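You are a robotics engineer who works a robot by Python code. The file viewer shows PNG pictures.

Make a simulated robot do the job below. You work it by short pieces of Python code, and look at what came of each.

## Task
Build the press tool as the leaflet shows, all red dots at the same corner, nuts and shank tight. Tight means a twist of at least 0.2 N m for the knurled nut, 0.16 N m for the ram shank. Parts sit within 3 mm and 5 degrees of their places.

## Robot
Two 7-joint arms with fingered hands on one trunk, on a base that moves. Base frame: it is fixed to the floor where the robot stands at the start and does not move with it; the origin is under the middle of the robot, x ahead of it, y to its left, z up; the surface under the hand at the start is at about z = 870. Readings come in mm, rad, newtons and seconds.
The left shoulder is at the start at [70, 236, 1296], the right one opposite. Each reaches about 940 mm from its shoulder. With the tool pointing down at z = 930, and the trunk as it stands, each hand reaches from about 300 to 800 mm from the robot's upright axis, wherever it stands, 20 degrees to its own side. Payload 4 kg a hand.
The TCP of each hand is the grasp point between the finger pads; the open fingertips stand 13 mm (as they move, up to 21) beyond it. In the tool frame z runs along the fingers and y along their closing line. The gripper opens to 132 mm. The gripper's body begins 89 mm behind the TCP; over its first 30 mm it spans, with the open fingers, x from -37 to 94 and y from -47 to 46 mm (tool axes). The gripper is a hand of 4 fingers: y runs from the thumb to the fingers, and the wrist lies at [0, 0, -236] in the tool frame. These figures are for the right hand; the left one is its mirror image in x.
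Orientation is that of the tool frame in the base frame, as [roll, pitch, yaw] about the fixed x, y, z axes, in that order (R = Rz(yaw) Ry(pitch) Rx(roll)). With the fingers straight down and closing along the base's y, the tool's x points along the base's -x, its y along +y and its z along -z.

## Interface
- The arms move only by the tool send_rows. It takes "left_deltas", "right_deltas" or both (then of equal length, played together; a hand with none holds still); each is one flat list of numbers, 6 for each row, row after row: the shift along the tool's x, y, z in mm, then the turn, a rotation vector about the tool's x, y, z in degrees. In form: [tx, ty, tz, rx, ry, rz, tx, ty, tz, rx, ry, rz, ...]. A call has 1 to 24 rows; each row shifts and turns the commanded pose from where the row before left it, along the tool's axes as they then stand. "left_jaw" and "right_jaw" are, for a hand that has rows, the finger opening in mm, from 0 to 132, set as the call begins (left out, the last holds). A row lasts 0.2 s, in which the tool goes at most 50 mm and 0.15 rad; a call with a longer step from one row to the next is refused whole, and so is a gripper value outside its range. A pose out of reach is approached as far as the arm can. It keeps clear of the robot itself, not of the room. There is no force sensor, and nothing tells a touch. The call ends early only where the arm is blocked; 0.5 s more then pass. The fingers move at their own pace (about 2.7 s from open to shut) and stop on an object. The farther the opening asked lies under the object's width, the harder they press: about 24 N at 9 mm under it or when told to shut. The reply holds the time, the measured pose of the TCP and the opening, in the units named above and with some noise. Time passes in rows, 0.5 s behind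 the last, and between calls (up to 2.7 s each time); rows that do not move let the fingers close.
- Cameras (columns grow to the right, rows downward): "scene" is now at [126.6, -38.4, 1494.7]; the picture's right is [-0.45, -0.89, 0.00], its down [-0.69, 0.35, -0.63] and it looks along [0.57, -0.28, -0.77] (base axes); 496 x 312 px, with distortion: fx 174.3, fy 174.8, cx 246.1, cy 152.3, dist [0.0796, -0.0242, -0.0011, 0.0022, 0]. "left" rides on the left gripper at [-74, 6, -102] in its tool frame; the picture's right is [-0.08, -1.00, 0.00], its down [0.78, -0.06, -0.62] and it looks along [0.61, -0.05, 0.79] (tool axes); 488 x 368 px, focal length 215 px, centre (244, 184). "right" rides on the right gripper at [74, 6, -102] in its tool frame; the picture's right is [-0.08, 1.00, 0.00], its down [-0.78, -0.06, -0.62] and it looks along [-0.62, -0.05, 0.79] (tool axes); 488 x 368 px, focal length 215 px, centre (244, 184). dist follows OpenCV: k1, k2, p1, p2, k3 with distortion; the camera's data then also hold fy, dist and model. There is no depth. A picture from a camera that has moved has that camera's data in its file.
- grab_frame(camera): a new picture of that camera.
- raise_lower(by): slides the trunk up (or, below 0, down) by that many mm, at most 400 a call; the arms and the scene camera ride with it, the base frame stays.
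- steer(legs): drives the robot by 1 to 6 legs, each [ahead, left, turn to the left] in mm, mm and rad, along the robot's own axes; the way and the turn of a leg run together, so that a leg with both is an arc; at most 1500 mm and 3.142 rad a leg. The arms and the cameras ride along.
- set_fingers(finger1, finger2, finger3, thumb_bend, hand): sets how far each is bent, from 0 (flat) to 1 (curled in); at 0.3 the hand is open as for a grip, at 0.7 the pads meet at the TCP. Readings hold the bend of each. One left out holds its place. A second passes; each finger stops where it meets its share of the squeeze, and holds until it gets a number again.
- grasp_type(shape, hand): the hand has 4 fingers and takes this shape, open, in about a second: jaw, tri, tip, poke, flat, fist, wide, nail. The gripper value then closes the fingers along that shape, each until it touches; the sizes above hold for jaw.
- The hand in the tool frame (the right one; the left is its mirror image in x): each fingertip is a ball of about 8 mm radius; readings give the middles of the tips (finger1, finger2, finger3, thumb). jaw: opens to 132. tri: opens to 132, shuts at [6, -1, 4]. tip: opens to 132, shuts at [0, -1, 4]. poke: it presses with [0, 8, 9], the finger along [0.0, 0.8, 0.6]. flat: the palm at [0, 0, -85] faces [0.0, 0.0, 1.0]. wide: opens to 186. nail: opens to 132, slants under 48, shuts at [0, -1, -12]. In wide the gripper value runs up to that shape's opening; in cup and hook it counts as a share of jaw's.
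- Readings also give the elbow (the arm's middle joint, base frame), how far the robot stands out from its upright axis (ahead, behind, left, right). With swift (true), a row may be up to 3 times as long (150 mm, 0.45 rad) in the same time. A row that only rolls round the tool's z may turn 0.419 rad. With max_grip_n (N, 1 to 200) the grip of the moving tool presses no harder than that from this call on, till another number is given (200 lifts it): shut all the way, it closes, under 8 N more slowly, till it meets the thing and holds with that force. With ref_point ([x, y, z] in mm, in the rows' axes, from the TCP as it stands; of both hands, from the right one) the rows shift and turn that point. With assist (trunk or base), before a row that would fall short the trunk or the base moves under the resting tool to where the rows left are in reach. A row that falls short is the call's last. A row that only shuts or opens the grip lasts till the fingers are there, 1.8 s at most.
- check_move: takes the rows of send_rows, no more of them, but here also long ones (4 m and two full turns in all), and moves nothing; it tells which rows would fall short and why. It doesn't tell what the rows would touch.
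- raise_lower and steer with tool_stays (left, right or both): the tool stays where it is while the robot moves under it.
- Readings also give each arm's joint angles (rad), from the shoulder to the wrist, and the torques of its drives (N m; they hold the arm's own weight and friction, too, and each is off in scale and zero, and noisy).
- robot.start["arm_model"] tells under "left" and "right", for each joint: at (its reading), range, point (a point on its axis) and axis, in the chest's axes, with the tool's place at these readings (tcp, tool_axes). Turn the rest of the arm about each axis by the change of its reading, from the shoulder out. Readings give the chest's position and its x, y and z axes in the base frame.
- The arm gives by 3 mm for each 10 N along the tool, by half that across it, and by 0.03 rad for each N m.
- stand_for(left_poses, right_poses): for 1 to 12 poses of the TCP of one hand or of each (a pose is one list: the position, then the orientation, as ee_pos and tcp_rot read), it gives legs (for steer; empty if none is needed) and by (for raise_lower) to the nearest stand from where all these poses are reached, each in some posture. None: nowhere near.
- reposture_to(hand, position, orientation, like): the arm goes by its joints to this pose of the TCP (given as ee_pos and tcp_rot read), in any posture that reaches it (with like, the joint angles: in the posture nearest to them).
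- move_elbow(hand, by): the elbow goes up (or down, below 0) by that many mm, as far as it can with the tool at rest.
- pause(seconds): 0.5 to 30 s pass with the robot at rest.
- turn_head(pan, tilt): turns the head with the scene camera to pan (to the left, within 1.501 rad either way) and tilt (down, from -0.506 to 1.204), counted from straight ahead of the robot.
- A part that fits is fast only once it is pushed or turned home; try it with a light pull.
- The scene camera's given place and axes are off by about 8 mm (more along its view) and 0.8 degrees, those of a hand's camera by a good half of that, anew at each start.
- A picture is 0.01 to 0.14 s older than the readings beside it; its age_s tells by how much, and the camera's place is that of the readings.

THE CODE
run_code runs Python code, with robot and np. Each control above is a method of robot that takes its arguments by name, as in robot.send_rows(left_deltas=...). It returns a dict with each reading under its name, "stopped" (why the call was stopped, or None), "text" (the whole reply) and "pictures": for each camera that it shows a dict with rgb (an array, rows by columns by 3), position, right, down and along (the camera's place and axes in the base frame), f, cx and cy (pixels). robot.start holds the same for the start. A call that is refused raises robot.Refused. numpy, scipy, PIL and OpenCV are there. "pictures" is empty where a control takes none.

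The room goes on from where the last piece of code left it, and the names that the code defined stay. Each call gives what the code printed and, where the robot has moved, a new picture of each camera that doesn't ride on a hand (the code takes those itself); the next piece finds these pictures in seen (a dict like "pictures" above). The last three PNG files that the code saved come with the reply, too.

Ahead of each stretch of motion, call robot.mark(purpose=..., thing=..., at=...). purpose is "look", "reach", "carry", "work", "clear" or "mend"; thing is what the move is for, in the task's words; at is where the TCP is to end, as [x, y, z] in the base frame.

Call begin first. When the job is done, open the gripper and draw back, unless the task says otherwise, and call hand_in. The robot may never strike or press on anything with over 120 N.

Request:
begin()

```text
The code runs in /workdir/runs/start0.
time_s: 0.0
left_ee_pos: [484.6, 10.5, 1220.8]
left_tcp_rot: [3.14, -0.003, 3.141]
left_gripper_width: 131.9
left_shape: jaw
left_bend: [0.3, 0.3, 0.3, 0.3]
left_fingertips: [[-23.1, 74.6, 4.9], [0.0, 73.5, 5.0], [23.3, 73.4, 4.6], [0.0, -76.3, 4.4]]
left_joint angles: [2.403, 0.154, -1.958, 1.635, -1.285, 0.803, -1.705]
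left_joint torques: [16.1, 4.1, 6.07, -5.85, 0.08, -0.01, 0.08]
left_elbow: [312.0, 264.5, 1544.0]
right_ee_pos: [485.5, -494.4, 1112.9]
right_tcp_rot: [3.14, -0.001, 3.141]
right_gripper_width: 132.1
right_shape: jaw
right_bend: [0.3, 0.3, 0.3, 0.3]
right_fingertips: [[23.0, 73.8, 5.5], [0.3, 74.2, 5.0], [-23.3, 74.1, 5.3], [0.1, -74.7, 4.1]]
right_joint angles: [-0.452, 2.246, 0.264, 1.684, -1.208, 0.56, 0.464]
right_joint torques: [11.54, 15.62, 9.56, -3.78, 0.02, -0.02, -0.02]
right_elbow: [194.7, -501.3, 1485.8]
trunk travel left (down, up): [-775.0, 165.0]
robot x, y, heading: [-0.3, 1.8, -0.001]
stands out: [585.0, 288.0, 327.0, 582.0]
chest position: [1.8, -1.2, 1296.7]
chest axes: [[1.0, 0.0, -0.0016], [0.0, 1.0, 0.0008], [0.0016, -0.0008, 1.0]]
head pan, tilt: [-0.464, 0.883]
at 0 s; pictures: scene
```

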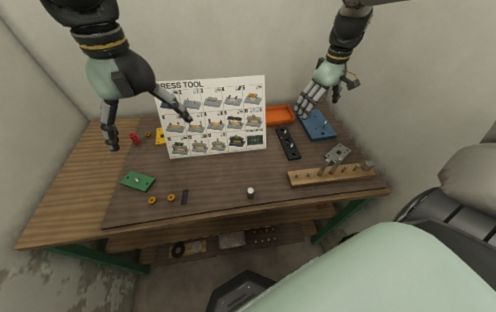

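```python
from PIL import Image
import json
def save(name, pic, scale=2):
    im = Image.fromarray(pic['rgb'])
    im = im.resize((im.width*scale, im.height*scale), Image.LANCZOS)
    im.save(name)
for c,s in [('scene',3),('left',3),('right',3)]:
    r = robot.grab_frame(camera=c)
    p = r['pictures'][c]
    print(c, {k:v for k,v in p.items() if k!='rgb'})
    save(f'{c}.png', p, s)
print(r.keys())
print(robot.start.keys())
print(robot.start['arm_model'])
```

```text
scene {'position': array([ 126.6,  -38.4, 1494.7]), 'right': array([-0.448 , -0.8941,  0.    ]), 'down': array([-0.6915,  0.3465, -0.6338]), 'along': array([ 0.5667, -0.2839, -0.7735]), 'f': 174.3, 'cx': 246.1, 'cy': 152.3, 'fy': 174.8, 'dist': array([ 0.0796, -0.0242, -0.0011,  0.0022,  0.    ]), 'model': 'radial', 'age_s': 0.037}
left {'position': array([ 558.4,   16.2, 1322.6]), 'right': array([ 0.0781, -0.997 , -0.0017]), 'down': array([-0.7841, -0.0625,  0.6175]), 'along': array([-0.6157, -0.047 , -0.7866]), 'f': 214.6, 'cx': 244.0, 'cy': 184.0, 'age_s': 0.041}
right {'position': array([ 410.8, -488.5, 1215.5]), 'right': array([7.74e-02, 9.97e-01, 5.00e-04]), 'down': array([ 0.7853, -0.0612,  0.616 ]), 'along': array([ 0.6141, -0.0474, -0.7878]), 'f': 214.6, 'cx': 244.0, 'cy': 184.0, 'age_s': 0.015}
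dict_keys(['stopped', 'text', 'taken', 'pictures'])
dict_keys(['stopped', 'text', 'time_s', 'left_ee_pos', 'left_tcp_rot', 'left_gripper_width', 'left_shape', 'left_bend', 'left_fingertips', 'left_joint angles', 'left_joint torques', 'left_elbow', 'right_ee_pos', 'right_tcp_rot', 'right_gripper_width', 'right_shape', 'right_bend', 'right_fingertips', 'right_joint angles', 'right_joint torques', 'right_elbow', 'trunk travel left (down, up)', 'robot x, y, heading', 'stands out', 'chest position', 'chest axes', 'head pan, tilt', 'pictures', 'arm_model'])
{'left': {'at': [2.40314, 0.15272, -1.95791, 1.63485, -1.28421, 0.80355, -1.70571], 'range': [[-1.15192, 2.96706], [-0.40143, 2.56563], [-2.56563, 2.56563], [0.03491, 2.51327], [-1.46608, 1.46608], [-2.00713, 2.00713], [-3.00197, 3.00197]], 'point': [[68.0, 163.3, -1.0], [68.0, 236.6, -1.0], [137.2, 252.5, 75.2], [310.4, 260.9, 248.5], [424.7, 5.2, 216.4], [480.8, 12.7, 162.0], [480.8, 12.7, 107.0]], 'axis': [[0.0, -1.0, 0.0008], [-0.7405, 0.0005, 0.672], [-0.6642, -0.1527, -0.7318], [0.6471, 0.3726, -0.6651], [-0.6868, -0.0938, -0.7208], [-0.1345, 0.9909, -0.0007], [-0.0014, 0.0006, 1.0]], 'slides': [False, False, False, False, False, False, False], 'tcp': [481.1, 12.6, -74.3], 'tool_axes': [[-1.0, -0.0001, -0.0014], [-0.0001, 1.0, -0.0006], [0.0014, -0.0006, -1.0]]}, 'right': {'at': [-0.45117, 2.24554, 0.26285, 1.68407, -1.20759, 0.56043, 0.46408], 'range': [[-1.15192, 2.96706], [-0.40143, 2.56563], [-2.56563, 2.56563], [0.03491, 2.51327], [-1.46608, 1.46608], [-2.00713, 2.00713], [-3.00197, 3.00197]], 'point': [[68.0, -161.2, -0.7], [68.0, -234.5, -0.7], [96.3, -315.8, 58.0], [192.3, -500.5, 187.5], [462.3, -454.4, 120.4], [481.1, -491.7, 54.0], [481.2, -491.8, -1.0]], 'axis': [[0.0, -1.0, 0.0008], [-0.9006, 0.0003, 0.4347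], [0.2715, -0.7804, 0.5633], [0.0937, 0.6039, 0.7915], [0.378, -0.7571, 0.5329], [0.8942, 0.4476, 0.0015], [0.0021, -0.0007, -1.0]], 'slides': [False, False, False, False, False, False, False], 'tcp': [481.6, -491.9, -182.3], 'tool_axes': [[-1.0, 0.0, -0.0021], [0.0, 1.0, -0.0007], [0.0021, -0.0007, -1.0]]}}
at 0 s; pictures: scene.png, left.png, right.png
```

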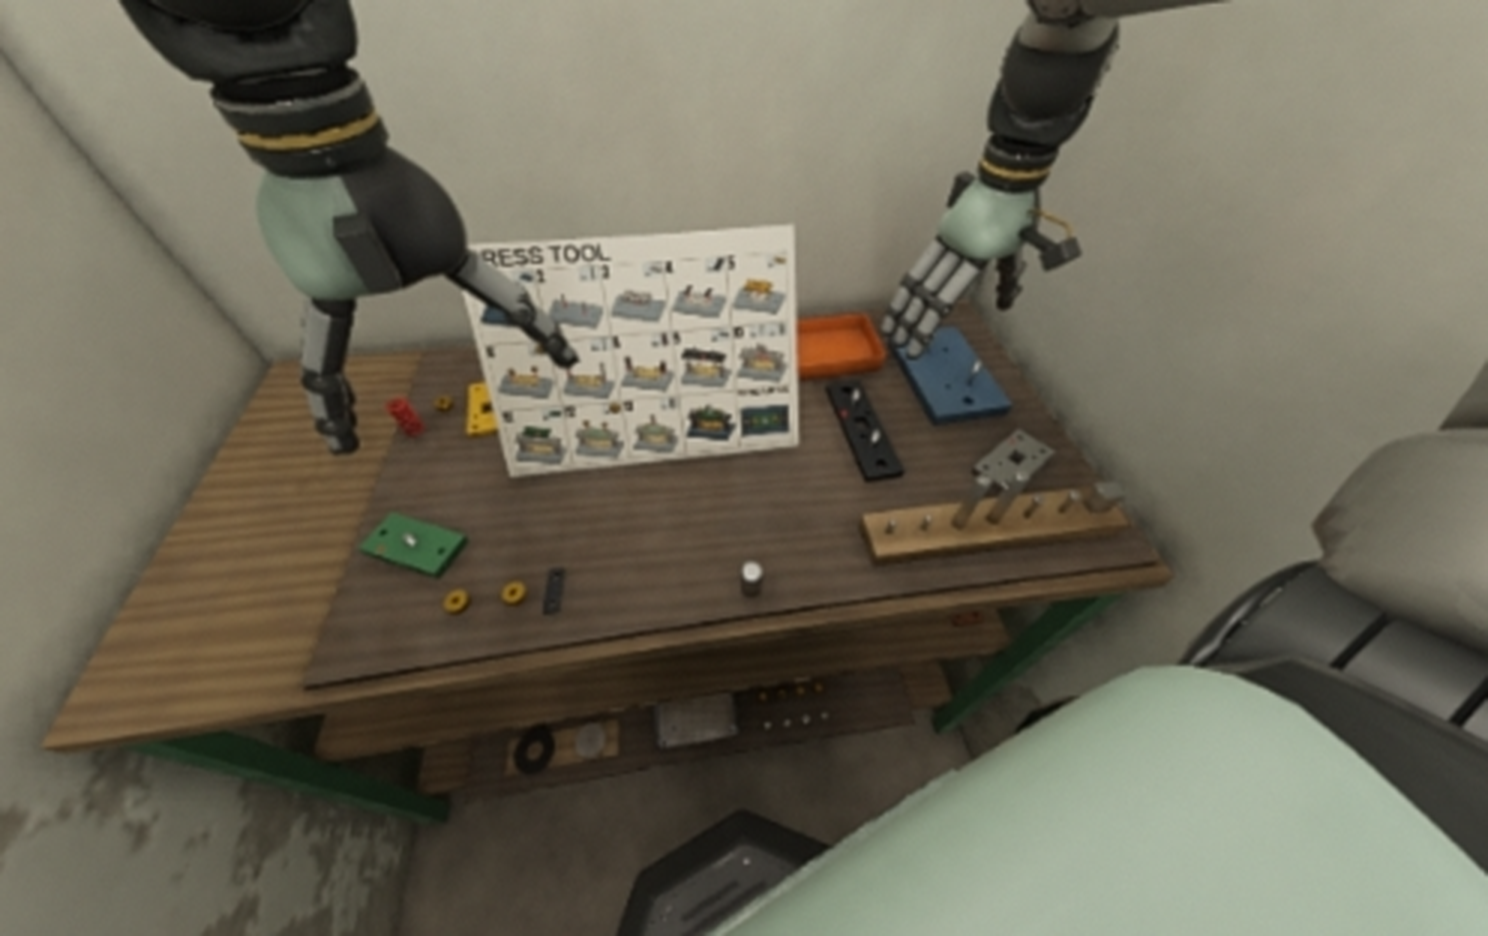

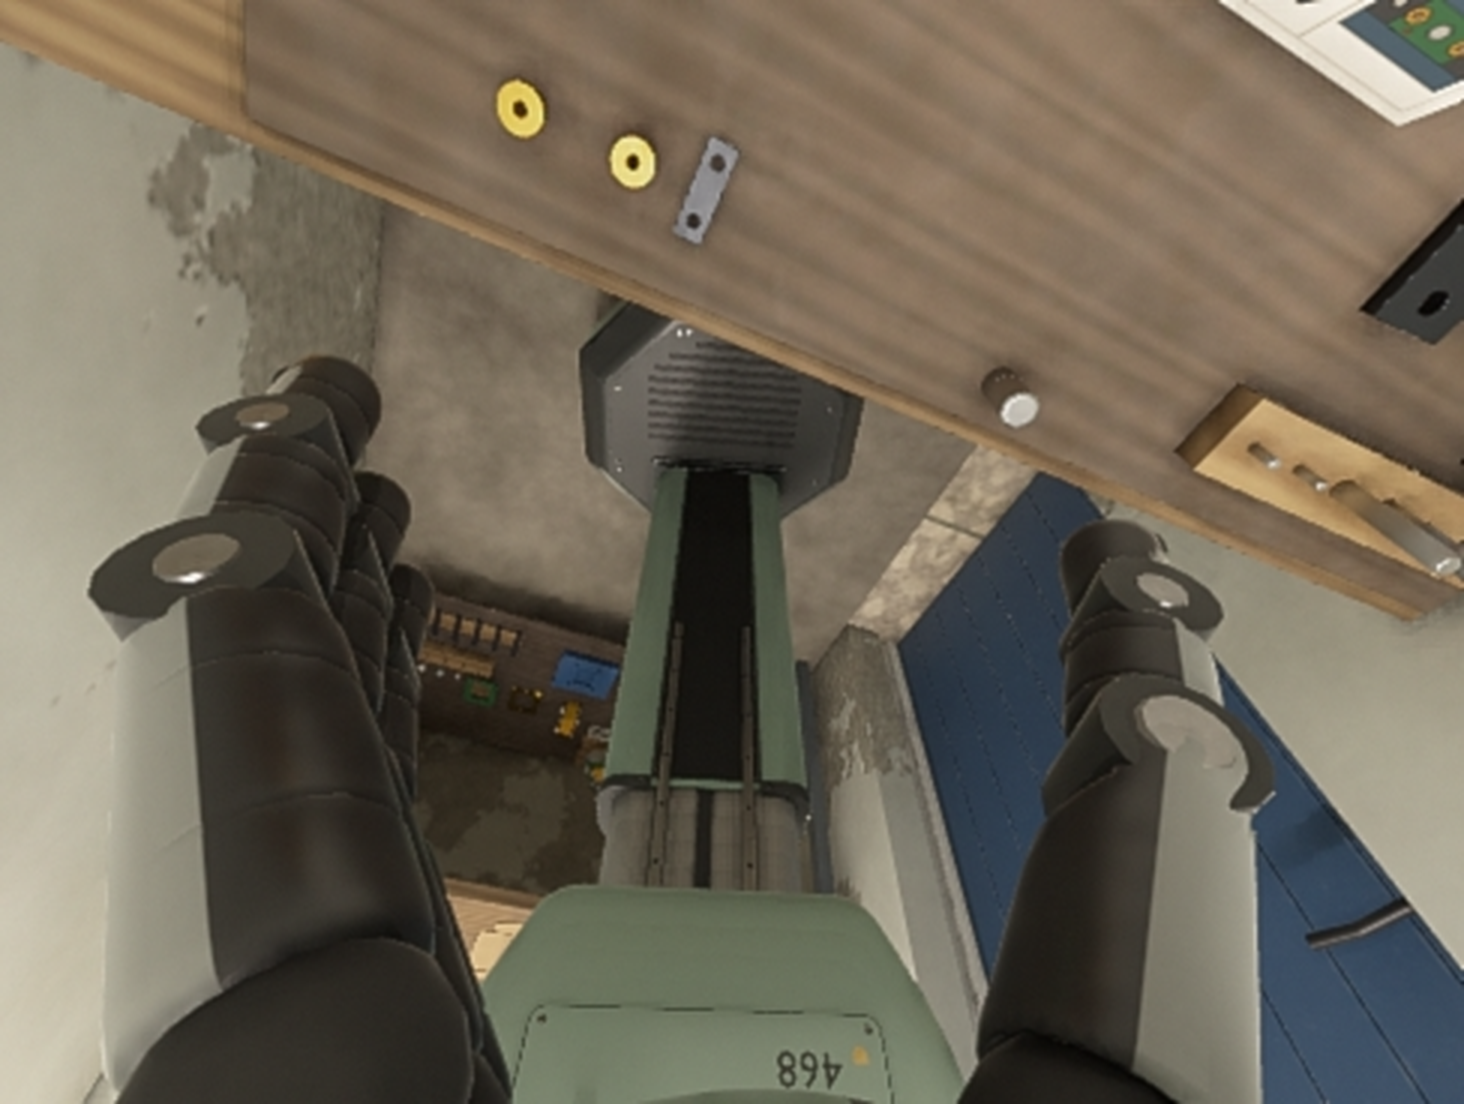

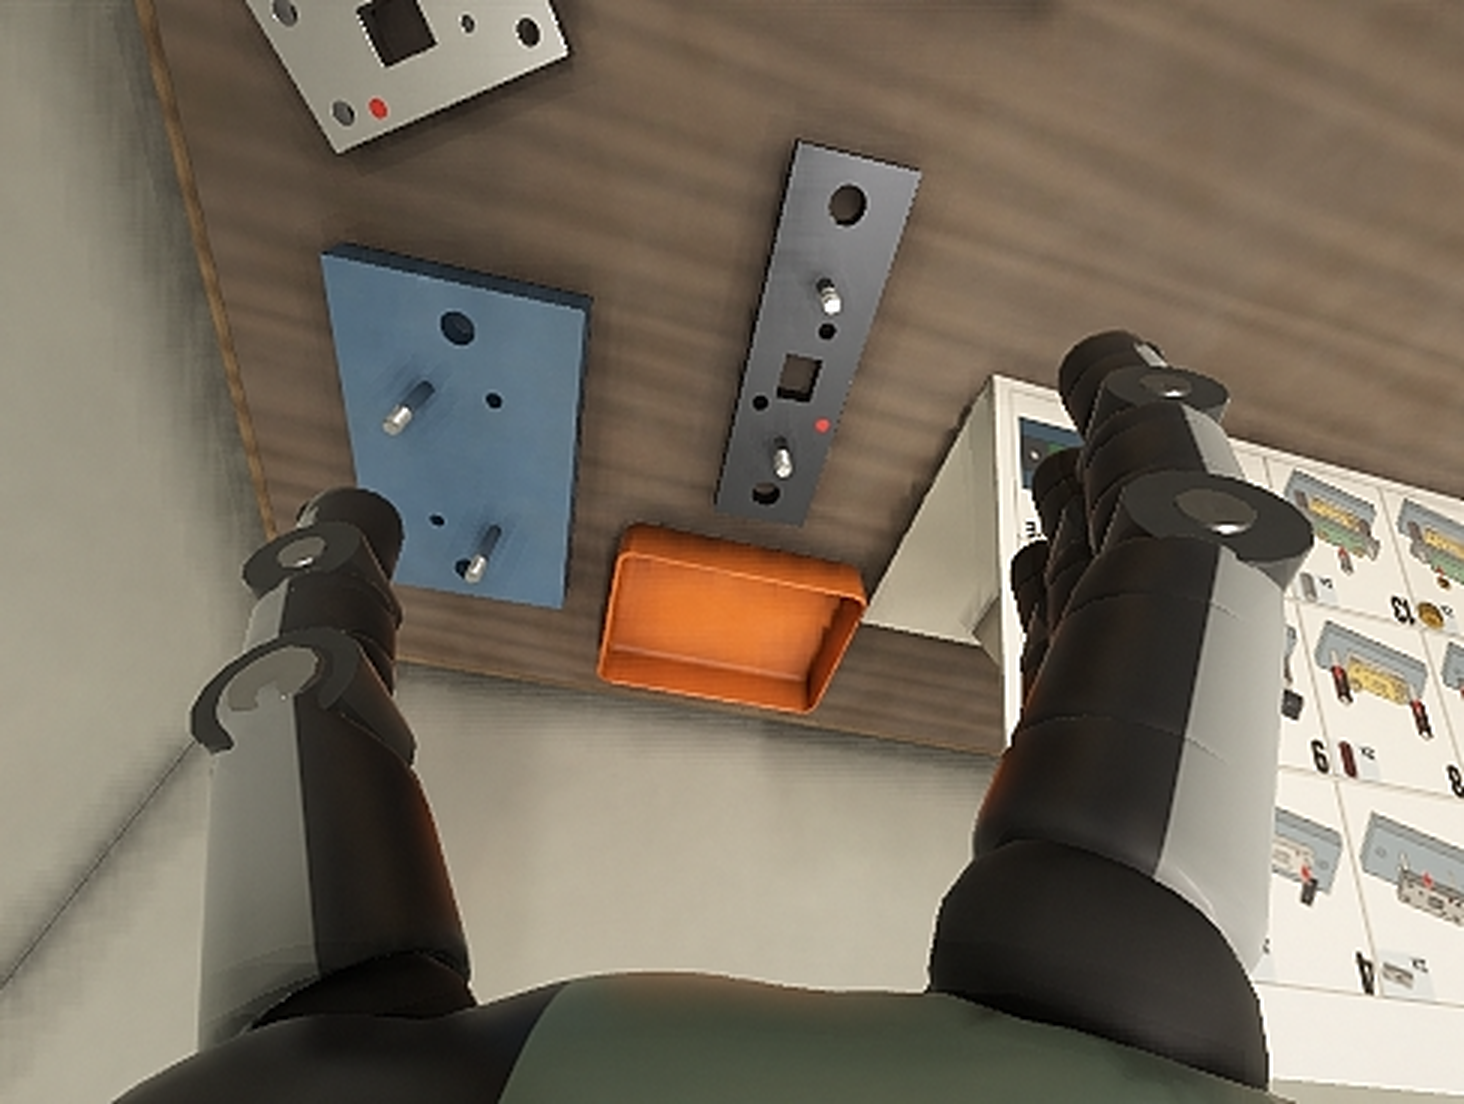

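```python
import cv2
from scipy.spatial.transform import Rotation as Rot
def grab(c, n=1):
    acc=None
    for i in range(n):
        p = robot.grab_frame(camera=c)['pictures'][c]
        acc = p['rgb'].astype(np.float32) if acc is None else acc+p['rgb']
    p=dict(p); p['rgb']=np.clip(acc/n+0.5,0,255).astype(np.uint8)
    return p
def camR(p):
    R=np.array([p['right'],p['down'],p['along']],float)
    U,_,Vt=np.linalg.svd(R); return U@Vt
def project(p, X):
    X=np.atleast_2d(np.array(X,float))
    Y=(X-np.array(p['position']))@camR(p).T
    x=Y[:,0]/Y[:,2]; y=Y[:,1]/Y[:,2]
    if 'dist' in p:
        k1,k2,p1,p2,k3=p['dist']; r2=x*x+y*y
        rad=1+k1*r2+k2*r2**2+k3*r2**3
        x,y=x*rad+2*p1*x*y+p2*(r2+2*x*x), y*rad+p1*(r2+2*y*y)+2*p2*x*y
    return np.stack([p['f']*x+p['cx'], p.get('fy',p['f'])*y+p['cy']],1)
def ray(p,u,v):
    K=np.array([[p['f'],0,p['cx']],[0,p.get('fy',p['f']),p['cy']],[0,0,1]])
    d=np.array(p.get('dist',np.zeros(5)),float)
    q=cv2.undistortPointsIter(np.array([[[u,v]]],float),K,d,None,None,(3,50,1e-9))[0,0]
    w=camR(p).T@np.array([q[0],q[1],1]); return w/np.linalg.norm(w)
def onplane(p,u,v,z=870):
    w=ray(p,u,v); o=np.array(p['position']); return o+w*(z-o[2])/w[2]
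def ortho(p, x0,x1,y0,y1,z=870,res=1.0,grid=50):
    # top view: image up=+x, image left=+y
    xs=np.arange(x1,x0,-res); ys=np.arange(y1,y0,-res)
    XX,YY=np.meshgrid(xs,ys,indexing='ij')
    P=np.stack([XX.ravel(),YY.ravel(),np.full(XX.size,z)],1)
    uv=project(p,P).astype(np.float32)
    dep=((P-np.array(p['position']))@camR(p).T)[:,2]
    uv[dep<1]=-100
    im=cv2.remap(p['rgb'],uv[:,0].reshape(XX.shape),uv[:,1].reshape(XX.shape),cv2.INTER_CUBIC)
    im=np.ascontiguousarray(im)
    if grid:
        for x in np.arange(np.ceil(x0/grid)*grid,x1,grid):
            r=int(round((x1-x)/res)); cv2.line(im,(0,r),(12,r),(0,255,255),1); cv2.putText(im,str(int(x)),(14,r+4),0,0.4,(0,255,255),1)
            for y in np.arange(np.ceil(y0/grid)*grid,y1,grid):
                c=int(round((y1-y)/res)); cv2.circle(im,(c,r),1,(0,255,255),-1)
        for y in np.arange(np.ceil(y0/grid)*grid,y1,grid):
            c=int(round((y1-y)/res)); cv2.line(im,(c,0),(c,12),(0,255,255),1); cv2.putText(im,str(int(y)),(c-14,24),0,0.4,(0,255,255),1)
    return im
S0=grab('scene',8); L0=grab('left',4); R0=grab('right',4)
Image.fromarray(ortho(S0,50,1000,-900,500,res=1.0)).save('o.png')
im=Image.fromarray(S0['rgb']).crop((145,65,280,165)); im.resize((im.width*10,im.height*10),Image.LANCZOS).save('leaf.png')
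```

```text
at 0 s; pictures: o.png, leaf.png
```

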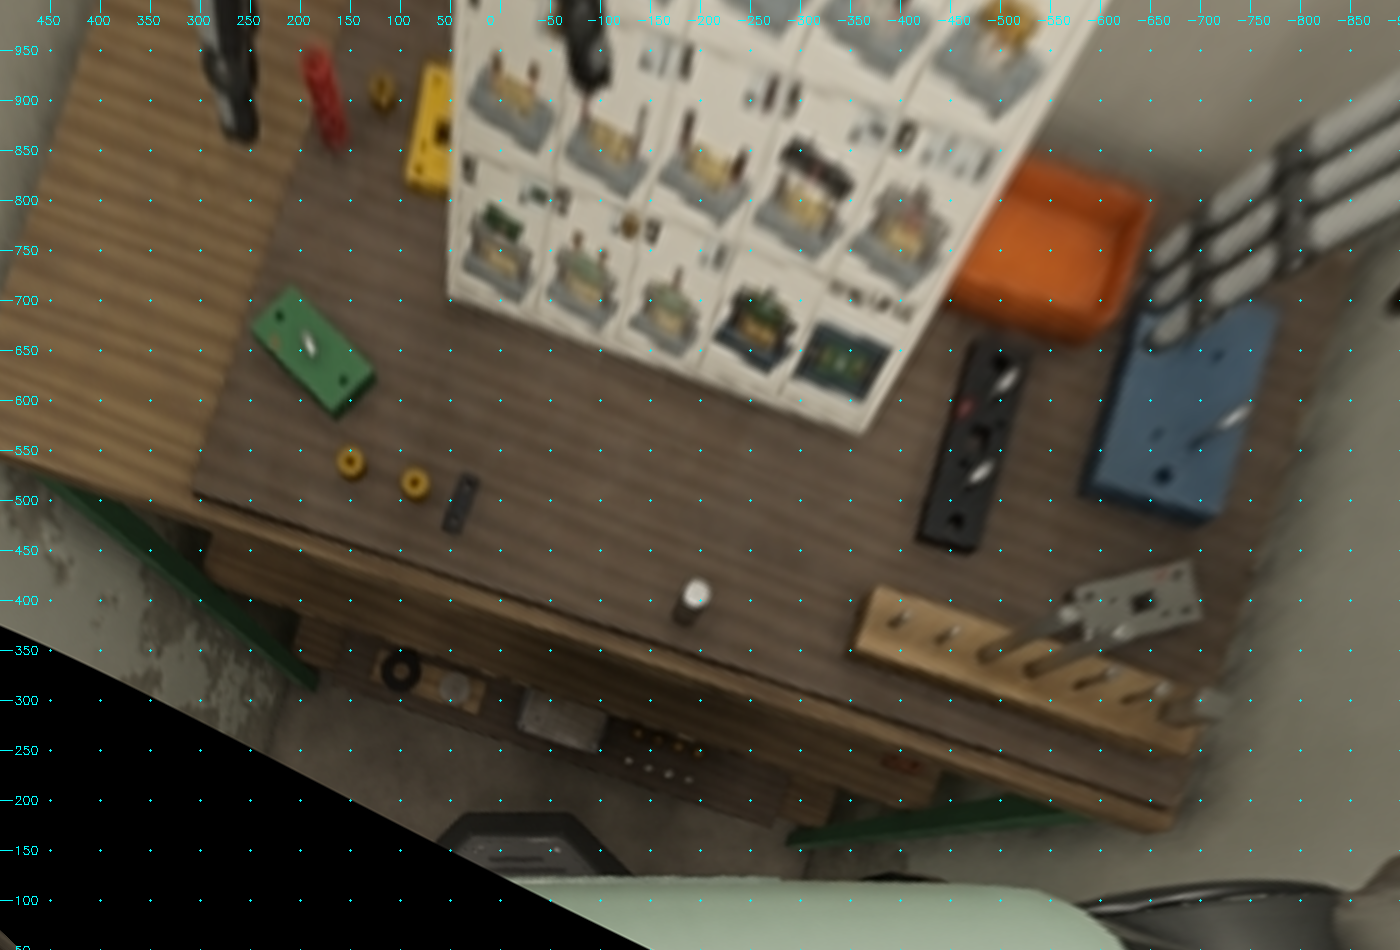

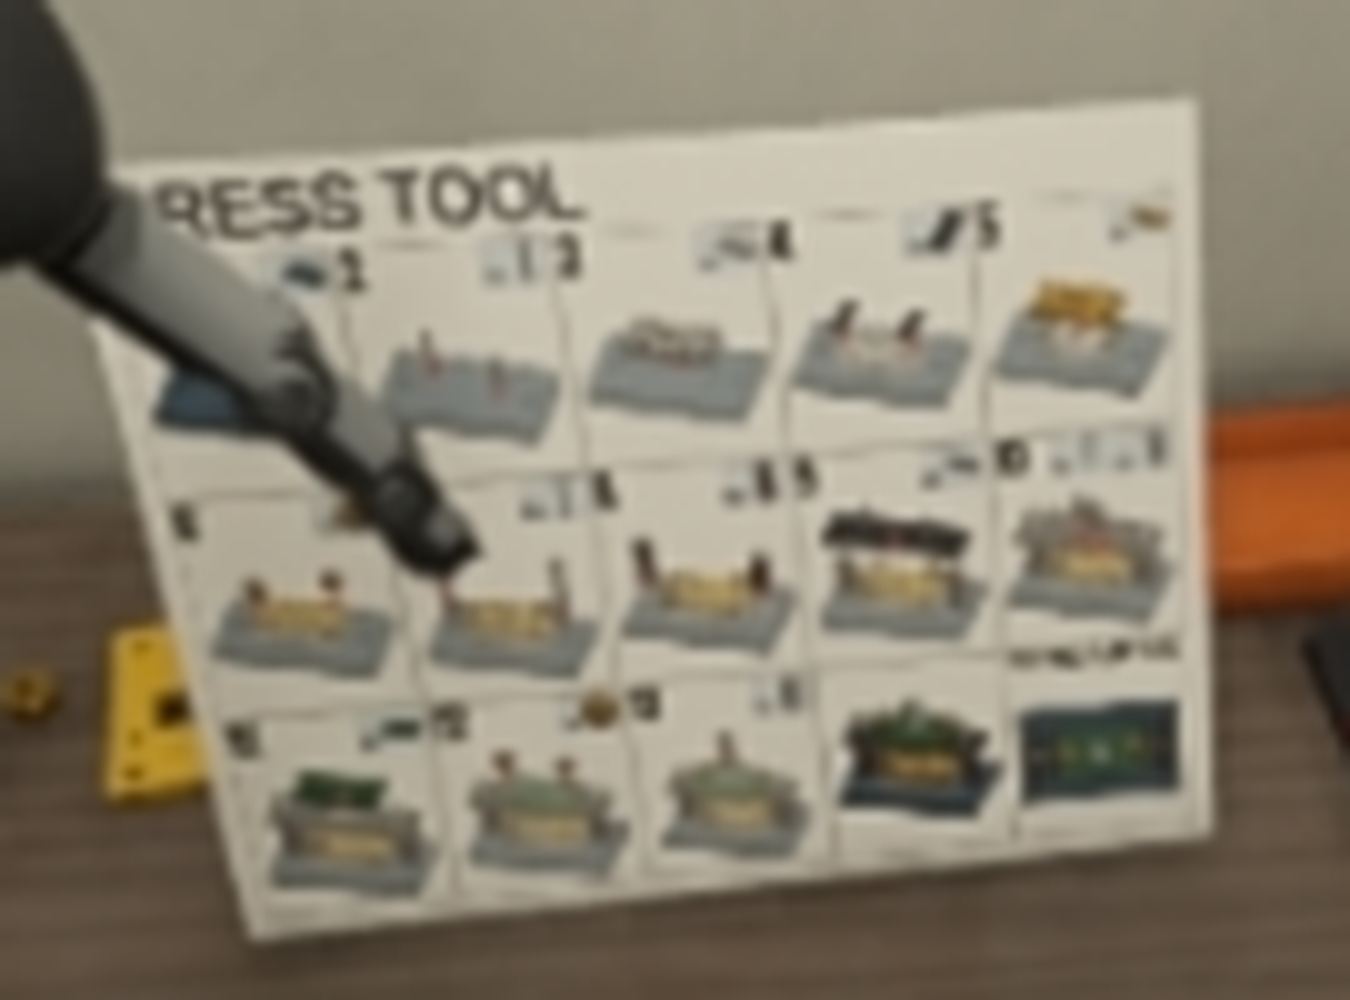

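```python
import time
BL=onplane(S0,169.7,158.4,872); BR=onplane(S0,265.8,148.0,872)
print(BL,BR,np.linalg.norm(BR-BL))
e=(BR-BL)/np.linalg.norm(BR-BL)
w=ray(S0,264.2,74.4); o=S0['position']
t=((BR-o)@e)/(w@e); TR=o+t*w
print(TR, TR-BR, np.linalg.norm(TR-BR))
print(project(S0,[TR-(BR-BL)]))
print(project(R0,[BR,TR,BL])*3, project(L0,[BR])*3)
print(onplane(R0,993/3,376/3,872), onplane(L0,1400/3,126/3,872))
print(np.degrees(np.arctan2(e[1],e[0])))
Image.fromarray(ortho(R0,300,900,-900,-200,z=885,res=0.6)).save('o.png')
Image.fromarray(ortho(L0,200,700,-600,400,z=875,res=0.7)).save('o2.png')
```

```text
[703.43440831  52.11927781 872.        ] [ 564.59722612 -361.51216081  872.        ] 436.31035992707916
[ 706.94853149 -409.29299243 1145.59302821] [142.35130537 -47.78083161 273.59302821] 312.08980613831585
[[149.11711459  81.57908573]]
[[ 980.10317995  375.23947693]
 [1013.21434877 1061.83517643]
 [1583.12720618  529.46039215]] [[1392.30206475   98.45377358]]
[ 565.60621746 -354.26400497  872.        ] [ 552.45530484 -375.33781088  872.        ]
-108.55455020277682
at 0 s; pictures: o.png, o2.png
```

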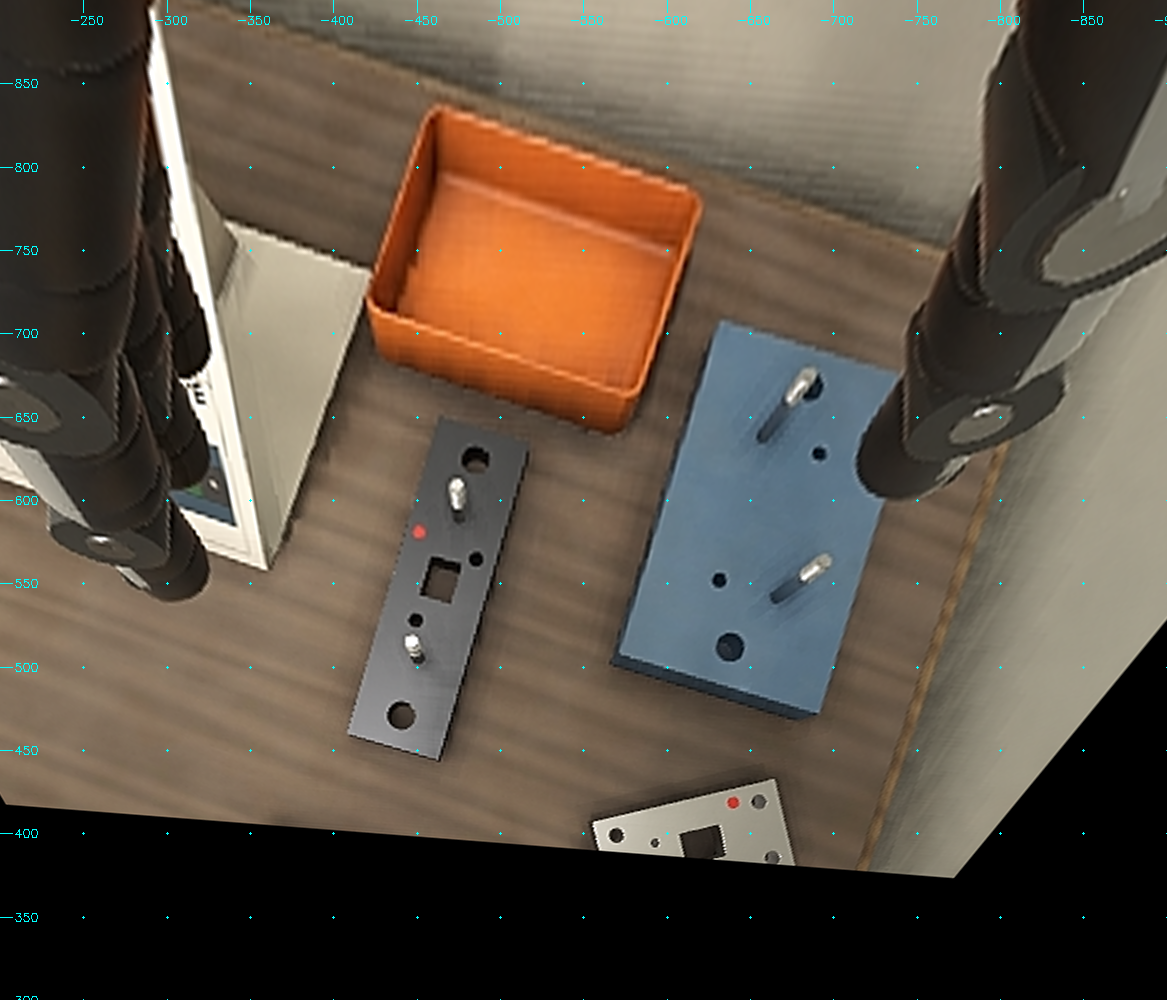

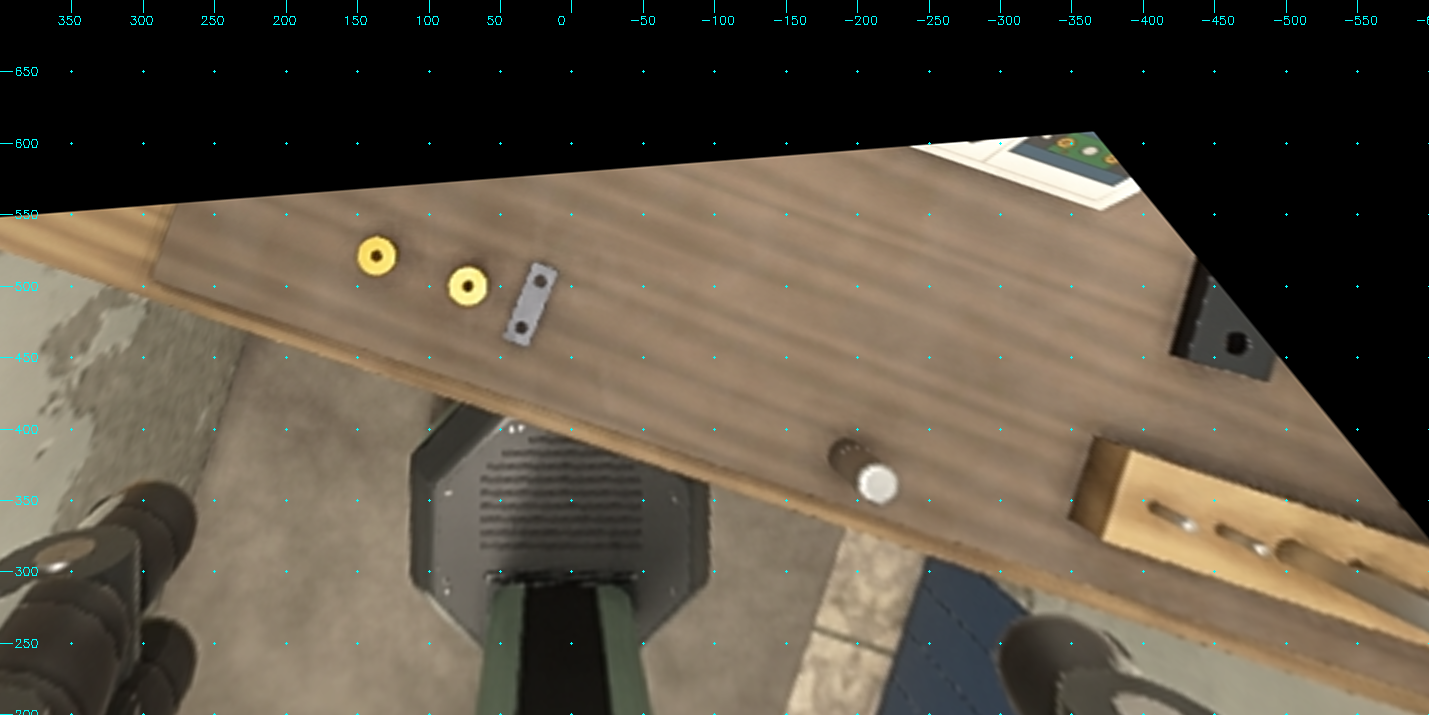

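```python
P=[];A=[]
for i in range(8):
    r=robot.grab_frame(camera='right'); p=r['pictures']['right']
    P.append(p['position']);A.append(np.r_[p['along'],p['right']])
print(np.array(P)); print(np.array(A)); print(r['text'], r['taken'])
print(robot.start['right_ee_pos'], robot.start['right_tcp_rot'])
print([m for m in dir(robot) if not m.startswith('_')])
```

```text
[[ 410.8 -488.5 1215.5]
 [ 410.8 -488.5 1215.5]
 [ 410.8 -488.5 1215.5]
 [ 410.8 -488.5 1215.5]
 [ 410.8 -488.5 1215.5]
 [ 410.8 -488.5 1215.5]
 [ 410.8 -488.5 1215.5]
 [ 410.8 -488.5 1215.5]]
[[ 6.141e-01 -4.740e-02 -7.878e-01  7.740e-02  9.970e-01  5.000e-04]
 [ 6.141e-01 -4.740e-02 -7.878e-01  7.740e-02  9.970e-01  5.000e-04]
 [ 6.141e-01 -4.740e-02 -7.878e-01  7.740e-02  9.970e-01  5.000e-04]
 [ 6.141e-01 -4.740e-02 -7.878e-01  7.740e-02  9.970e-01  5.000e-04]
 [ 6.141e-01 -4.740e-02 -7.878e-01  7.740e-02  9.970e-01  5.000e-04]
 [ 6.141e-01 -4.740e-02 -7.878e-01  7.740e-02  9.970e-01  5.000e-04]
 [ 6.141e-01 -4.740e-02 -7.878e-01  7.740e-02  9.970e-01  5.000e-04]
 [ 6.141e-01 -4.740e-02 -7.878e-01  7.740e-02  9.970e-01  5.000e-04]]
taken 
[485.5, -494.4, 1112.9] [3.14, -0.001, 3.141]
['Refused', 'start']
at 0 s; pictures: none, as the robot has not moved
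```

```python
import pickle, os
def rpy2R(r): return Rot.from_euler('xyz',r).as_matrix()
def R2rpy(R): return Rot.from_matrix(R).as_euler('xyz')
def Rz(d): return Rot.from_euler('z',d,degrees=True).as_matrix()
def Rax(a,d): a=np.array(a,float); return Rot.from_rotvec(a/np.linalg.norm(a)*np.radians(d)).as_matrix()
RD=np.diag([-1.,1,-1])
def down(yaw): return Rz(yaw)@RD
CMD={h:[np.array(robot.start[h+'_ee_pos'],float), RD.copy()] for h in ('left','right')}
LAST=robot.start
CAMT={'right':np.array([74.,6,-102]),'left':np.array([-74.,6,-102])}
def dense(start,wps,blend=25):
    pts=[start]+[(np.array(p,float),R) for p,R in wps]
    def interp(a,b,t):
        rv=Rot.from_matrix(a[1].T@b[1]).as_rotvec()
        return (a[0]+(b[0]-a[0])*t, a[1]@Rot.from_rotvec(rv*t).as_matrix())
    L=[max(np.linalg.norm(b[0]-a[0]),200*np.linalg.norm(Rot.from_matrix(a[1].T@b[1]).as_rotvec()),1e-6) for a,b in zip(pts[:-1],pts[1:])]
    out=[pts[0]]
    for i in range(len(L)):
        a,b=pts[i],pts[i+1]
        t0=0 if i==0 else min(blend/L[i],0.45); t1=1 if i==len(L)-1 else 1-min(blend/L[i],0.45)
        for t in np.linspace(t0,t1,40)[1:]: out.append(interp(a,b,t))
        if i<len(L)-1:
            A=interp(a,b,t1); B=interp(b,pts[i+2],min(blend/L[i+1],0.45))
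            for t in np.linspace(0,1,16)[1:]: out.append(interp(interp(A,b,t),interp(b,B,t),t))
    return out,interp
def plan(start,wps,v=40,w=0.13,blend=25,n=None,ease=True):
    D,interp=dense(start,wps,blend)
    c=[0]
    for a,b in zip(D[:-1],D[1:]):
        rv=Rot.from_matrix(a[1].T@b[1]).as_rotvec()
        c.append(c[-1]+max(np.linalg.norm(b[0]-a[0])/v,np.linalg.norm(rv)/w,1e-9))
    c=np.array(c); tot=c[-1]
    def prof(n):
        s=np.ones(n)
        if ease and n>=5: s[0]=.45;s[1]=.85;s[-1]=.3;s[-2]=.7
        elif ease and n>=2: s[-1]=.6
        return s
    m=1
    while prof(m).sum()<tot-1e-6: m+=1
    if n is not None: m=max(m,n)
    s=np.cumsum(prof(m)); s=s/s[-1]*tot
    poses=[]
    for x in s:
        i=min(np.searchsorted(c,x),len(c)-1); i=max(i,1)
        poses.append(interp(D[i-1],D[i],min(1,(x-c[i-1])/(c[i]-c[i-1]))))
    return poses
def torows(start,poses):
    rows=[];p,R=start
    for q,Q in poses:
        rows.append(np.r_[R.T@(q-p),np.degrees(Rot.from_matrix(R.T@Q).as_rotvec())]); p,R=q,Q
    return np.array(rows)
def meas(h,r=None):
    r=r or LAST
    return np.array(r[h+'_ee_pos'],float), rpy2R(r[h+'_tcp_rot'])
def report(h):
    p,R=meas(h); c,C=CMD[h]
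    print(h,'t=%.1f'%LAST['time_s'],'pos',p,'err',np.round(p-c,1),'roterr',np.round(np.degrees(Rot.from_matrix(R@C.T).as_rotvec()),2),'w',LAST[h+'_gripper_width'],'q',np.round(LAST[h+'_joint angles'],2),'tau',LAST[h+'_joint torques'])
HIST=[]
def sendposes(P,jaw={},quiet=False,**kw):
    global LAST
    n=max(len(v) for v in P.values())
    for h in P: P[h]=list(P[h])+[P[h][-1]]*(n-len(P[h]))
    k=int(np.ceil(n/24)); b=np.linspace(0,n,k+1).round().astype(int)
    for i0,i1 in zip(b[:-1],b[1:]):
        a=dict(kw)
        for h in P:
            a[h+'_deltas']=[float(x) for x in torows(CMD[h],P[h][i0:i1]).ravel()]
            if jaw.get(h) is not None and i0==0: a[h+'_jaw']=float(jaw[h])
        r=robot.send_rows(**a); LAST=r; HIST.append({k:v for k,v in r.items() if k!='pictures'})
        if r['stopped']:
            print('STOPPED',r['stopped']); print(r['text'])
            for h in P: CMD[h]=list(meas(h))
            raise RuntimeError('stopped')
        for h in P: CMD[h]=[P[h][i1-1][0].copy(),P[h][i1-1][1].copy()]
    if not quiet:
        for h in P: report(h)
    return r
def go(right=None,left=None,rj=None,lj=None,v=40,w=0.13,blend=25,n=None,hold=0,quiet=False,ease=True,**kw):
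    W={h:x for h,x in (('right',right),('left',left)) if x is not None}
    P={h:plan(CMD[h],x,v,w,blend,n,ease) for h,x in W.items()}
    m=max(len(x) for x in P.values())
    P={h:plan(CMD[h],x,v,w,blend,m,ease) for h,x in W.items()}
    for h in P: P[h]+= [P[h][-1]]*hold
    return sendposes(P,{'right':rj,'left':lj},quiet,**kw)
def check(right=None,left=None,n=20):
    a={}
    for h,x in (('right',right),('left',left)):
        if x is not None:
            a[h+'_deltas']=[float(t) for t in torows(CMD[h],plan(CMD[h],x,1e4,100,25,n,False)).ravel()]
    r=robot.check_move(**a); print(r['text']); return r
def do(f,**kw):
    global LAST
    r=f(**kw); LAST=r; HIST.append({k:v for k,v in r.items() if k!='pictures'})
    if r['stopped']: print('STOPPED',r['stopped'])
    return r
PICS={}
def snap(c,name,n=3):
    p=grab(c,n); p['hand']=c; p['read']={k:v for k,v in LAST.items() if k not in('pictures','text','arm_model')}
    if c in CMD: p['cmd']=[CMD[c][0].copy(),CMD[c][1].copy()]
    PICS[name]=p; return p
for n_,p_,h_ in (('S0',S0,'scene'),('L0',L0,'left'),('R0',R0,'right')): snap(h_,n_)
up=(TR-BR)/np.linalg.norm(TR-BR); nrm=np.cross(e,up); LC=(BL+TR)/2
print(nrm,LC)
Rl=Rax(e,22)@down(-18.5)
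print(Rl[:,2], Rl@np.array([-0.62,-0.05,0.79]))
def leafpose(s,d=215,t=0): 
    cam=LC+d*nrm+s*e+t*up
    return (cam-Rl@CAMT['right'],Rl)
for s in (130,0,-130): print(leafpose(s)[0], (leafpose(s)[0]-LC)@nrm)
check(right=[leafpose(130),leafpose(0)])
```

```text
[-0.8310812   0.278956    0.48113157] [ 705.1914699  -178.58685731 1008.79651411]
[ 0.35513496 -0.11920259 -0.92718385] [ 0.80984942 -0.32394822 -0.50020143]
[ 584.52923561 -281.46845525 1045.39006393] 89.18698745282504
[ 625.89619671 -158.2257089  1045.39006393] 89.18698745282501
[ 667.2631578   -34.98296254 1045.39006393] 89.18698745282497
right hand would fall short: row 18, 19, 20 (row 18: joint 1, 2 at its end (1 is at the shoulder); short by 11.0 mm and 0.0 rad; another posture of the arm reaches the last pose; with assist the robot looks for a place from which the rows are in reach)
right fingertips at the last pose, as now bent (base frame): [[630.0, -80.0, 1032.0], [650.0, -87.0, 1041.0], [670.0, -94.0, 1050.0], [602.0, -228.0, 1042.0]]
at 0 s; pictures: scene
```

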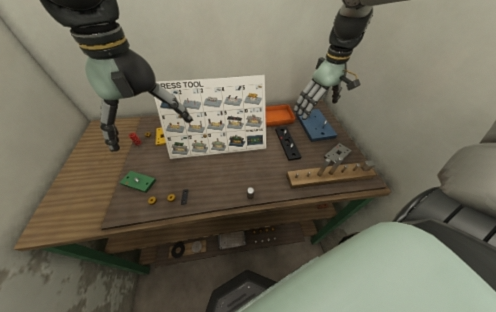

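```python
from scipy.optimize import least_squares
AM=robot.start['arm_model']
def fk(h,q,chest=None,full=False):
    m=AM[h]; R=np.eye(3); t=np.zeros(3); pts=[]; axs=[]
    for i in range(7):
        a=np.array(m['axis'][i]); a=a/np.linalg.norm(a); p=np.array(m['point'][i])
        pts.append(R@p+t); axs.append(R@a)
        th=q[i]-m['at'][i]; K=np.array([[0,-a[2],a[1]],[a[2],0,-a[0]],[-a[1],a[0],0]])
        Ri=np.eye(3)+np.sin(th)*K+(1-np.cos(th))*K@K
        t=t+R@(p-Ri@p); R=R@Ri
    P=R@np.array(m['tcp'])+t; Q=R@np.array(m['tool_axes']).T
    if chest is None: chest=(np.array(LAST['chest position']),np.array(LAST['chest axes']).T)
    c,C=chest
    if full: return C@P+c,C@Q,np.array(pts)@C.T+c,np.array(axs)@C.T
    return C@P+c,C@Q
def ik(h,p,R,q0,chest=None,wreg=0.3):
    lo,hi=np.array(AM[h]['range']).T; q0=np.clip(q0,lo+1e-3,hi-1e-3)
    def f(q):
        P,Q=fk(h,q,chest)
        return np.r_[P-p,200*Rot.from_matrix(Q@R.T).as_rotvec(),wreg*(q-q0)]
    def J(q):
        P,Q,pts,axs=fk(h,q,chest,True)
        return np.vstack([np.cross(axs,P-pts).T,200*axs.T,wreg*np.eye(7)])
    s=least_squares(f,q0,J,bounds=(lo,hi),max_nfev=60)
    return s.x,np.linalg.norm(s.fun[:6])
def margin(h,q):
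    lo,hi=np.array(AM[h]['range']).T; return np.minimum(q-lo,hi-q)
def allik(h,p,R,chest=None,n=30,seed=0):
    lo,hi=np.array(AM[h]['range']).T; rng=np.random.default_rng(seed); out=[]
    for i in range(n):
        q,er=ik(h,p,R,rng.uniform(lo,hi),chest,0.01)
        if er<1: out.append(q)
    return out
for h in ('left','right'): print(fk(h,LAST[h+'_joint angles'])[0],LAST[h+'_ee_pos'])
np.set_printoptions(precision=2,suppress=True,linewidth=200)
for h,p,yaw in (('right',[480,-200,920],-18),('left',[520,100,900],162)):
    sol=allik(h,np.array(p,float),down(yaw),n=60)
    sol.sort(key=lambda q:(q[2]>0,q[0]))
    for q in sol[::2]: print(h,q,margin(h,q).min().round(2),fk(h,q,None,True)[2][3].round())
```

```text
[ 483.03721113   11.99868271 1221.74155519] [484.6, 10.5, 1220.8]
[ 483.29807605 -492.78259668 1113.30187382] [485.5, -494.4, 1112.9]
right [ 1.47  0.74 -1.64  1.88 -1.47 -0.11  1.46] 0.0 [ 347. -446. 1267.]
right [ 1.47  0.74 -1.64  1.88 -1.47 -0.11  1.46] 0.0 [ 347. -446. 1267.]
right [ 1.47  0.74 -1.64  1.88 -1.47 -0.11  1.46] 0.0 [ 347. -446. 1267.]
right [ 1.56  0.73 -1.75  1.89 -1.39 -0.07  1.47] 0.07 [ 349. -444. 1286.]
right [ 1.57  0.73 -1.77  1.9  -1.38 -0.06  1.48] 0.09 [ 350. -443. 1290.]
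right [ 1.65  0.71 -1.88  1.91 -1.31 -0.03  1.5 ] 0.16 [ 352. -440. 1308.]
right [ 1.99  0.54 -2.38  1.95 -0.91  0.13  1.62] 0.18 [ 361. -396. 1401.]
left [ 1.43  0.42 -1.62  1.6  -1.47 -0.13  0.85] 0.0 [ 396.  350. 1247.]
left [ 1.43  0.42 -1.62  1.6  -1.47 -0.13  0.85] 0.0 [ 396.  350. 1247.]
left [ 1.46  0.42 -1.67  1.61 -1.43 -0.11  0.87] 0.04 [ 397.  349. 1257.]
left [ 1.49  0.42 -1.71  1.61 -1.4  -0.08  0.88] 0.06 [ 398.  349. 1264.]
left [ 1.55  0.41 -1.8   1.63 -1.33 -0.03  0.9 ] 0.13 [ 400.  346. 1282.]
left [ 1.58  0.4  -1.85  1.64 -1.29 -0.    0.92] 0.17 [ 401.  344. 1292.]
left [ 1.82  0.3  -2.22  1.69 -0.98  0.17  1.05] 0.35 [ 403.  313. 1363.]
at 0 s; pictures: none, as the robot has not moved
```

```python
A0=-18.5
eu=np.array([np.cos(np.radians(A0)),np.sin(np.radians(A0)),0]); ev=np.array([-eu[1],eu[0],0])
def B(u,v,z): return u*eu+v*ev+np.array([0,0,z])
def UV(p): p=np.array(p); return np.array([p@eu,p@ev,p[2]])
def bestq(h,p,R,chest,q0=None):
    lo,hi=np.array(AM[h]['range']).T
    if q0 is None: q0=np.array([1.7,0.5,-2.0,1.6,-1.1,0,0])
    def f(q):
        P,Q=fk(h,q,chest)
        m=np.minimum(q-lo,hi-q)[:6]
        return np.r_[P-p,200*(Q[:,2]-R[:,2]),3*np.exp(-m/0.15)]
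    s=least_squares(f,q0,bounds=(lo,hi),max_nfev=40)
    return s.x,np.linalg.norm(s.fun[:6])
t0=time.time()
for dz in (0,80,160):
  for z in (890,1030):
    print('trunk',dz,'z',z)
    chest=(np.array([0,0,1296.7+dz]),np.eye(3))
    for x in (800,700,600,500,400,300):
        row=[]
        for y in (200,100,0,-100,-200,-300,-400,-500,-600):
            q,er=bestq('right',np.array([x,y,z]),RD,chest)
            row.append('  -- ' if er>2 else '%5.2f'%margin('right',q)[:6].min())
        print(x,' '.join(row))
print(time.time()-t0)
```

```text
trunk 0 z 890
800   --    --    --    --    --    --    --    --    -- 
700   --    --    --   0.11  0.31  0.30  0.03   --    -- 
600   --   0.02  0.36  0.40  0.39  0.37  0.35  0.34  0.17
500   --   0.23  0.43  0.42  0.39  0.36  0.33  0.32  0.31
400  0.01  0.26  0.45  0.42  0.35  0.32  0.28  0.24  0.23
300  0.00  0.20  0.33  0.15  0.05  0.07  0.18  0.34  0.36
trunk 0 z 1030
800   --    --    --    --    --    --    --    --    -- 
700   --    --    --   0.17  0.22  0.20  0.02   --    -- 
600   --   0.07  0.37  0.36  0.32  0.27  0.22  0.17  0.08
500   --   0.25  0.45  0.40  0.34  0.25  0.17  0.11  0.08
400  0.03  0.29  0.46  0.29  0.21  0.20  0.05   --    -- 
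300  0.01  0.26  0.19   --    --    --    --    --   0.42
trunk 80 z 890
800   --    --    --    --    --    --    --    --    -- 
700   --    --    --    --   0.06  0.05   --    --    -- 
600   --    --   0.31  0.43  0.43  0.44  0.43  0.43  0.01
500   --   0.21  0.43  0.44  0.44  0.44  0.44  0.44  0.45
400  0.00  0.25  0.43  0.43  0.42  0.42  0.43  0.44  0.45
300  0.00  0.21  0.40  0.32  0.23  0.25  0.36  0.50  0.52
trunk 80 z 1030
800   --    --    --    --    --    --    --    --    -- 
700   --    --    --   0.21  0.28  0.27  0.08   --    -- 
600   --   0.06  0.37  0.38  0.36  0.33  0.29  0.26  0.20
500   --   0.24  0.44  0.41  0.37  0.31  0.26  0.22  0.21
400  0.02  0.27  0.47  0.35  0.27  0.26  0.17  0.08  0.06
300  0.00  0.22  0.25  0.05   --    --    --   0.33  0.39
trunk 160 z 890
800   --    --    --    --    --    --    --    --    -- 
700   --    --    --    --    --    --    --    --    -- 
600   --    --   0.16  0.46  0.48  0.50  0.51  0.35   -- 
500   --   0.17  0.43  0.48  0.50  0.52  0.54  0.56  0.56
400  0.01  0.25  0.44  0.46  0.49  0.53  0.57  0.60  0.64
300  0.03  0.24  0.40  0.43  0.45  0.46  0.56  0.71  0.73
trunk 160 z 1030
800   --    --    --    --    --    --    --    --    -- 
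700   --    --    --   0.06  0.30  0.27  0.00   --    -- 
600   --   0.00  0.35  0.41  0.40  0.39  0.37  0.36  0.14
500   --   0.22  0.43  0.42  0.40  0.38  0.36  0.35  0.35
400  0.01  0.26  0.44  0.42  0.38  0.35  0.31  0.29  0.29
300  0.00  0.20  0.37  0.18  0.09  0.11  0.24  0.37  0.39
17.40182375907898
at 0 s; pictures: none, as the robot has not moved
```

```python
def tri(obs):
    A=np.zeros((3,3));b=np.zeros(3)
    for p,u,v in obs:
        w=ray(p,u,v); M=np.eye(3)-np.outer(w,w); A+=M; b+=M@np.array(p['position'])
    X=np.linalg.solve(A,b)
    return X,[np.round(project(p,X)[0]-[u,v],1) for p,u,v in obs]
for n_,(u,v) in dict(legL=(445,822),legL2=(447,797),legR=(945,733),legR2=(934,712)).items():
    print(n_,UV(onplane(S0,u/3,v/3,0)))
for z in (100,200,300,400):
    print(z,'base',onplane(S0,742/3,811/3,z),onplane(S0,637/3,873/3,z),'L',onplane(L0,582/3,348/3,z),onplane(L0,862/3,400/3,z),onplane(L0,650/3,280/3,z),'shelf',UV(onplane(S0,470/3,797/3,z)),UV(onplane(S0,915/3,722/3,z)))
im=Image.fromarray(S0['rgb']).crop((20,180,400,312)); im.resize((im.width*4,im.height*4),Image.LANCZOS).save('a.png')
im=Image.fromarray(L0['rgb']).crop((160,70,330,230)); im.resize((im.width*6,im.height*6),Image.LANCZOS).save('b.png')
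im=Image.fromarray(S0['rgb']).crop((115,110,175,165)); im.resize((im.width*16,im.height*16),Image.BICUBIC).save('c.png')
```

```text
legL [371.06 650.52   0.  ]
legL2 [419.66 656.76   0.  ]
legR [ 379.01 -558.36    0.  ]
legR2 [ 428.22 -550.03    0.  ]
100 base [ 255.12 -110.57  100.  ] [261.37 127.16 100.  ] L [ 78.44 271.63 100.  ] [  14.68 -289.87  100.  ] [214.73 140.46 100.  ] shelf [392.34 563.83 100.  ] [ 393.22 -459.88  100.  ]
200 base [ 245.9  -105.39  200.  ] [251.71 115.29 200.  ] L [117.7  250.74 200.  ] [  59.15 -264.84  200.  ] [242.84 130.29 200.  ] shelf [373.69 523.67 200.  ] [ 374.51 -426.64  200.  ]
300 base [ 236.69 -100.22  300.  ] [242.05 103.42 300.  ] L [156.95 229.85 300.  ] [ 103.62 -239.81  300.  ] [270.95 120.13 300.  ] shelf [355.04 483.52 300.  ] [ 355.8  -393.39  300.  ]
400 base [227.47 -95.04 400.  ] [232.38  91.55 400.  ] L [196.21 208.95 400.  ] [ 148.1  -214.77  400.  ] [299.06 109.97 400.  ] shelf [336.39 443.36 400.  ] [ 337.08 -360.15  400.  ]
at 0 s; pictures: a.png, b.png, c.png
```

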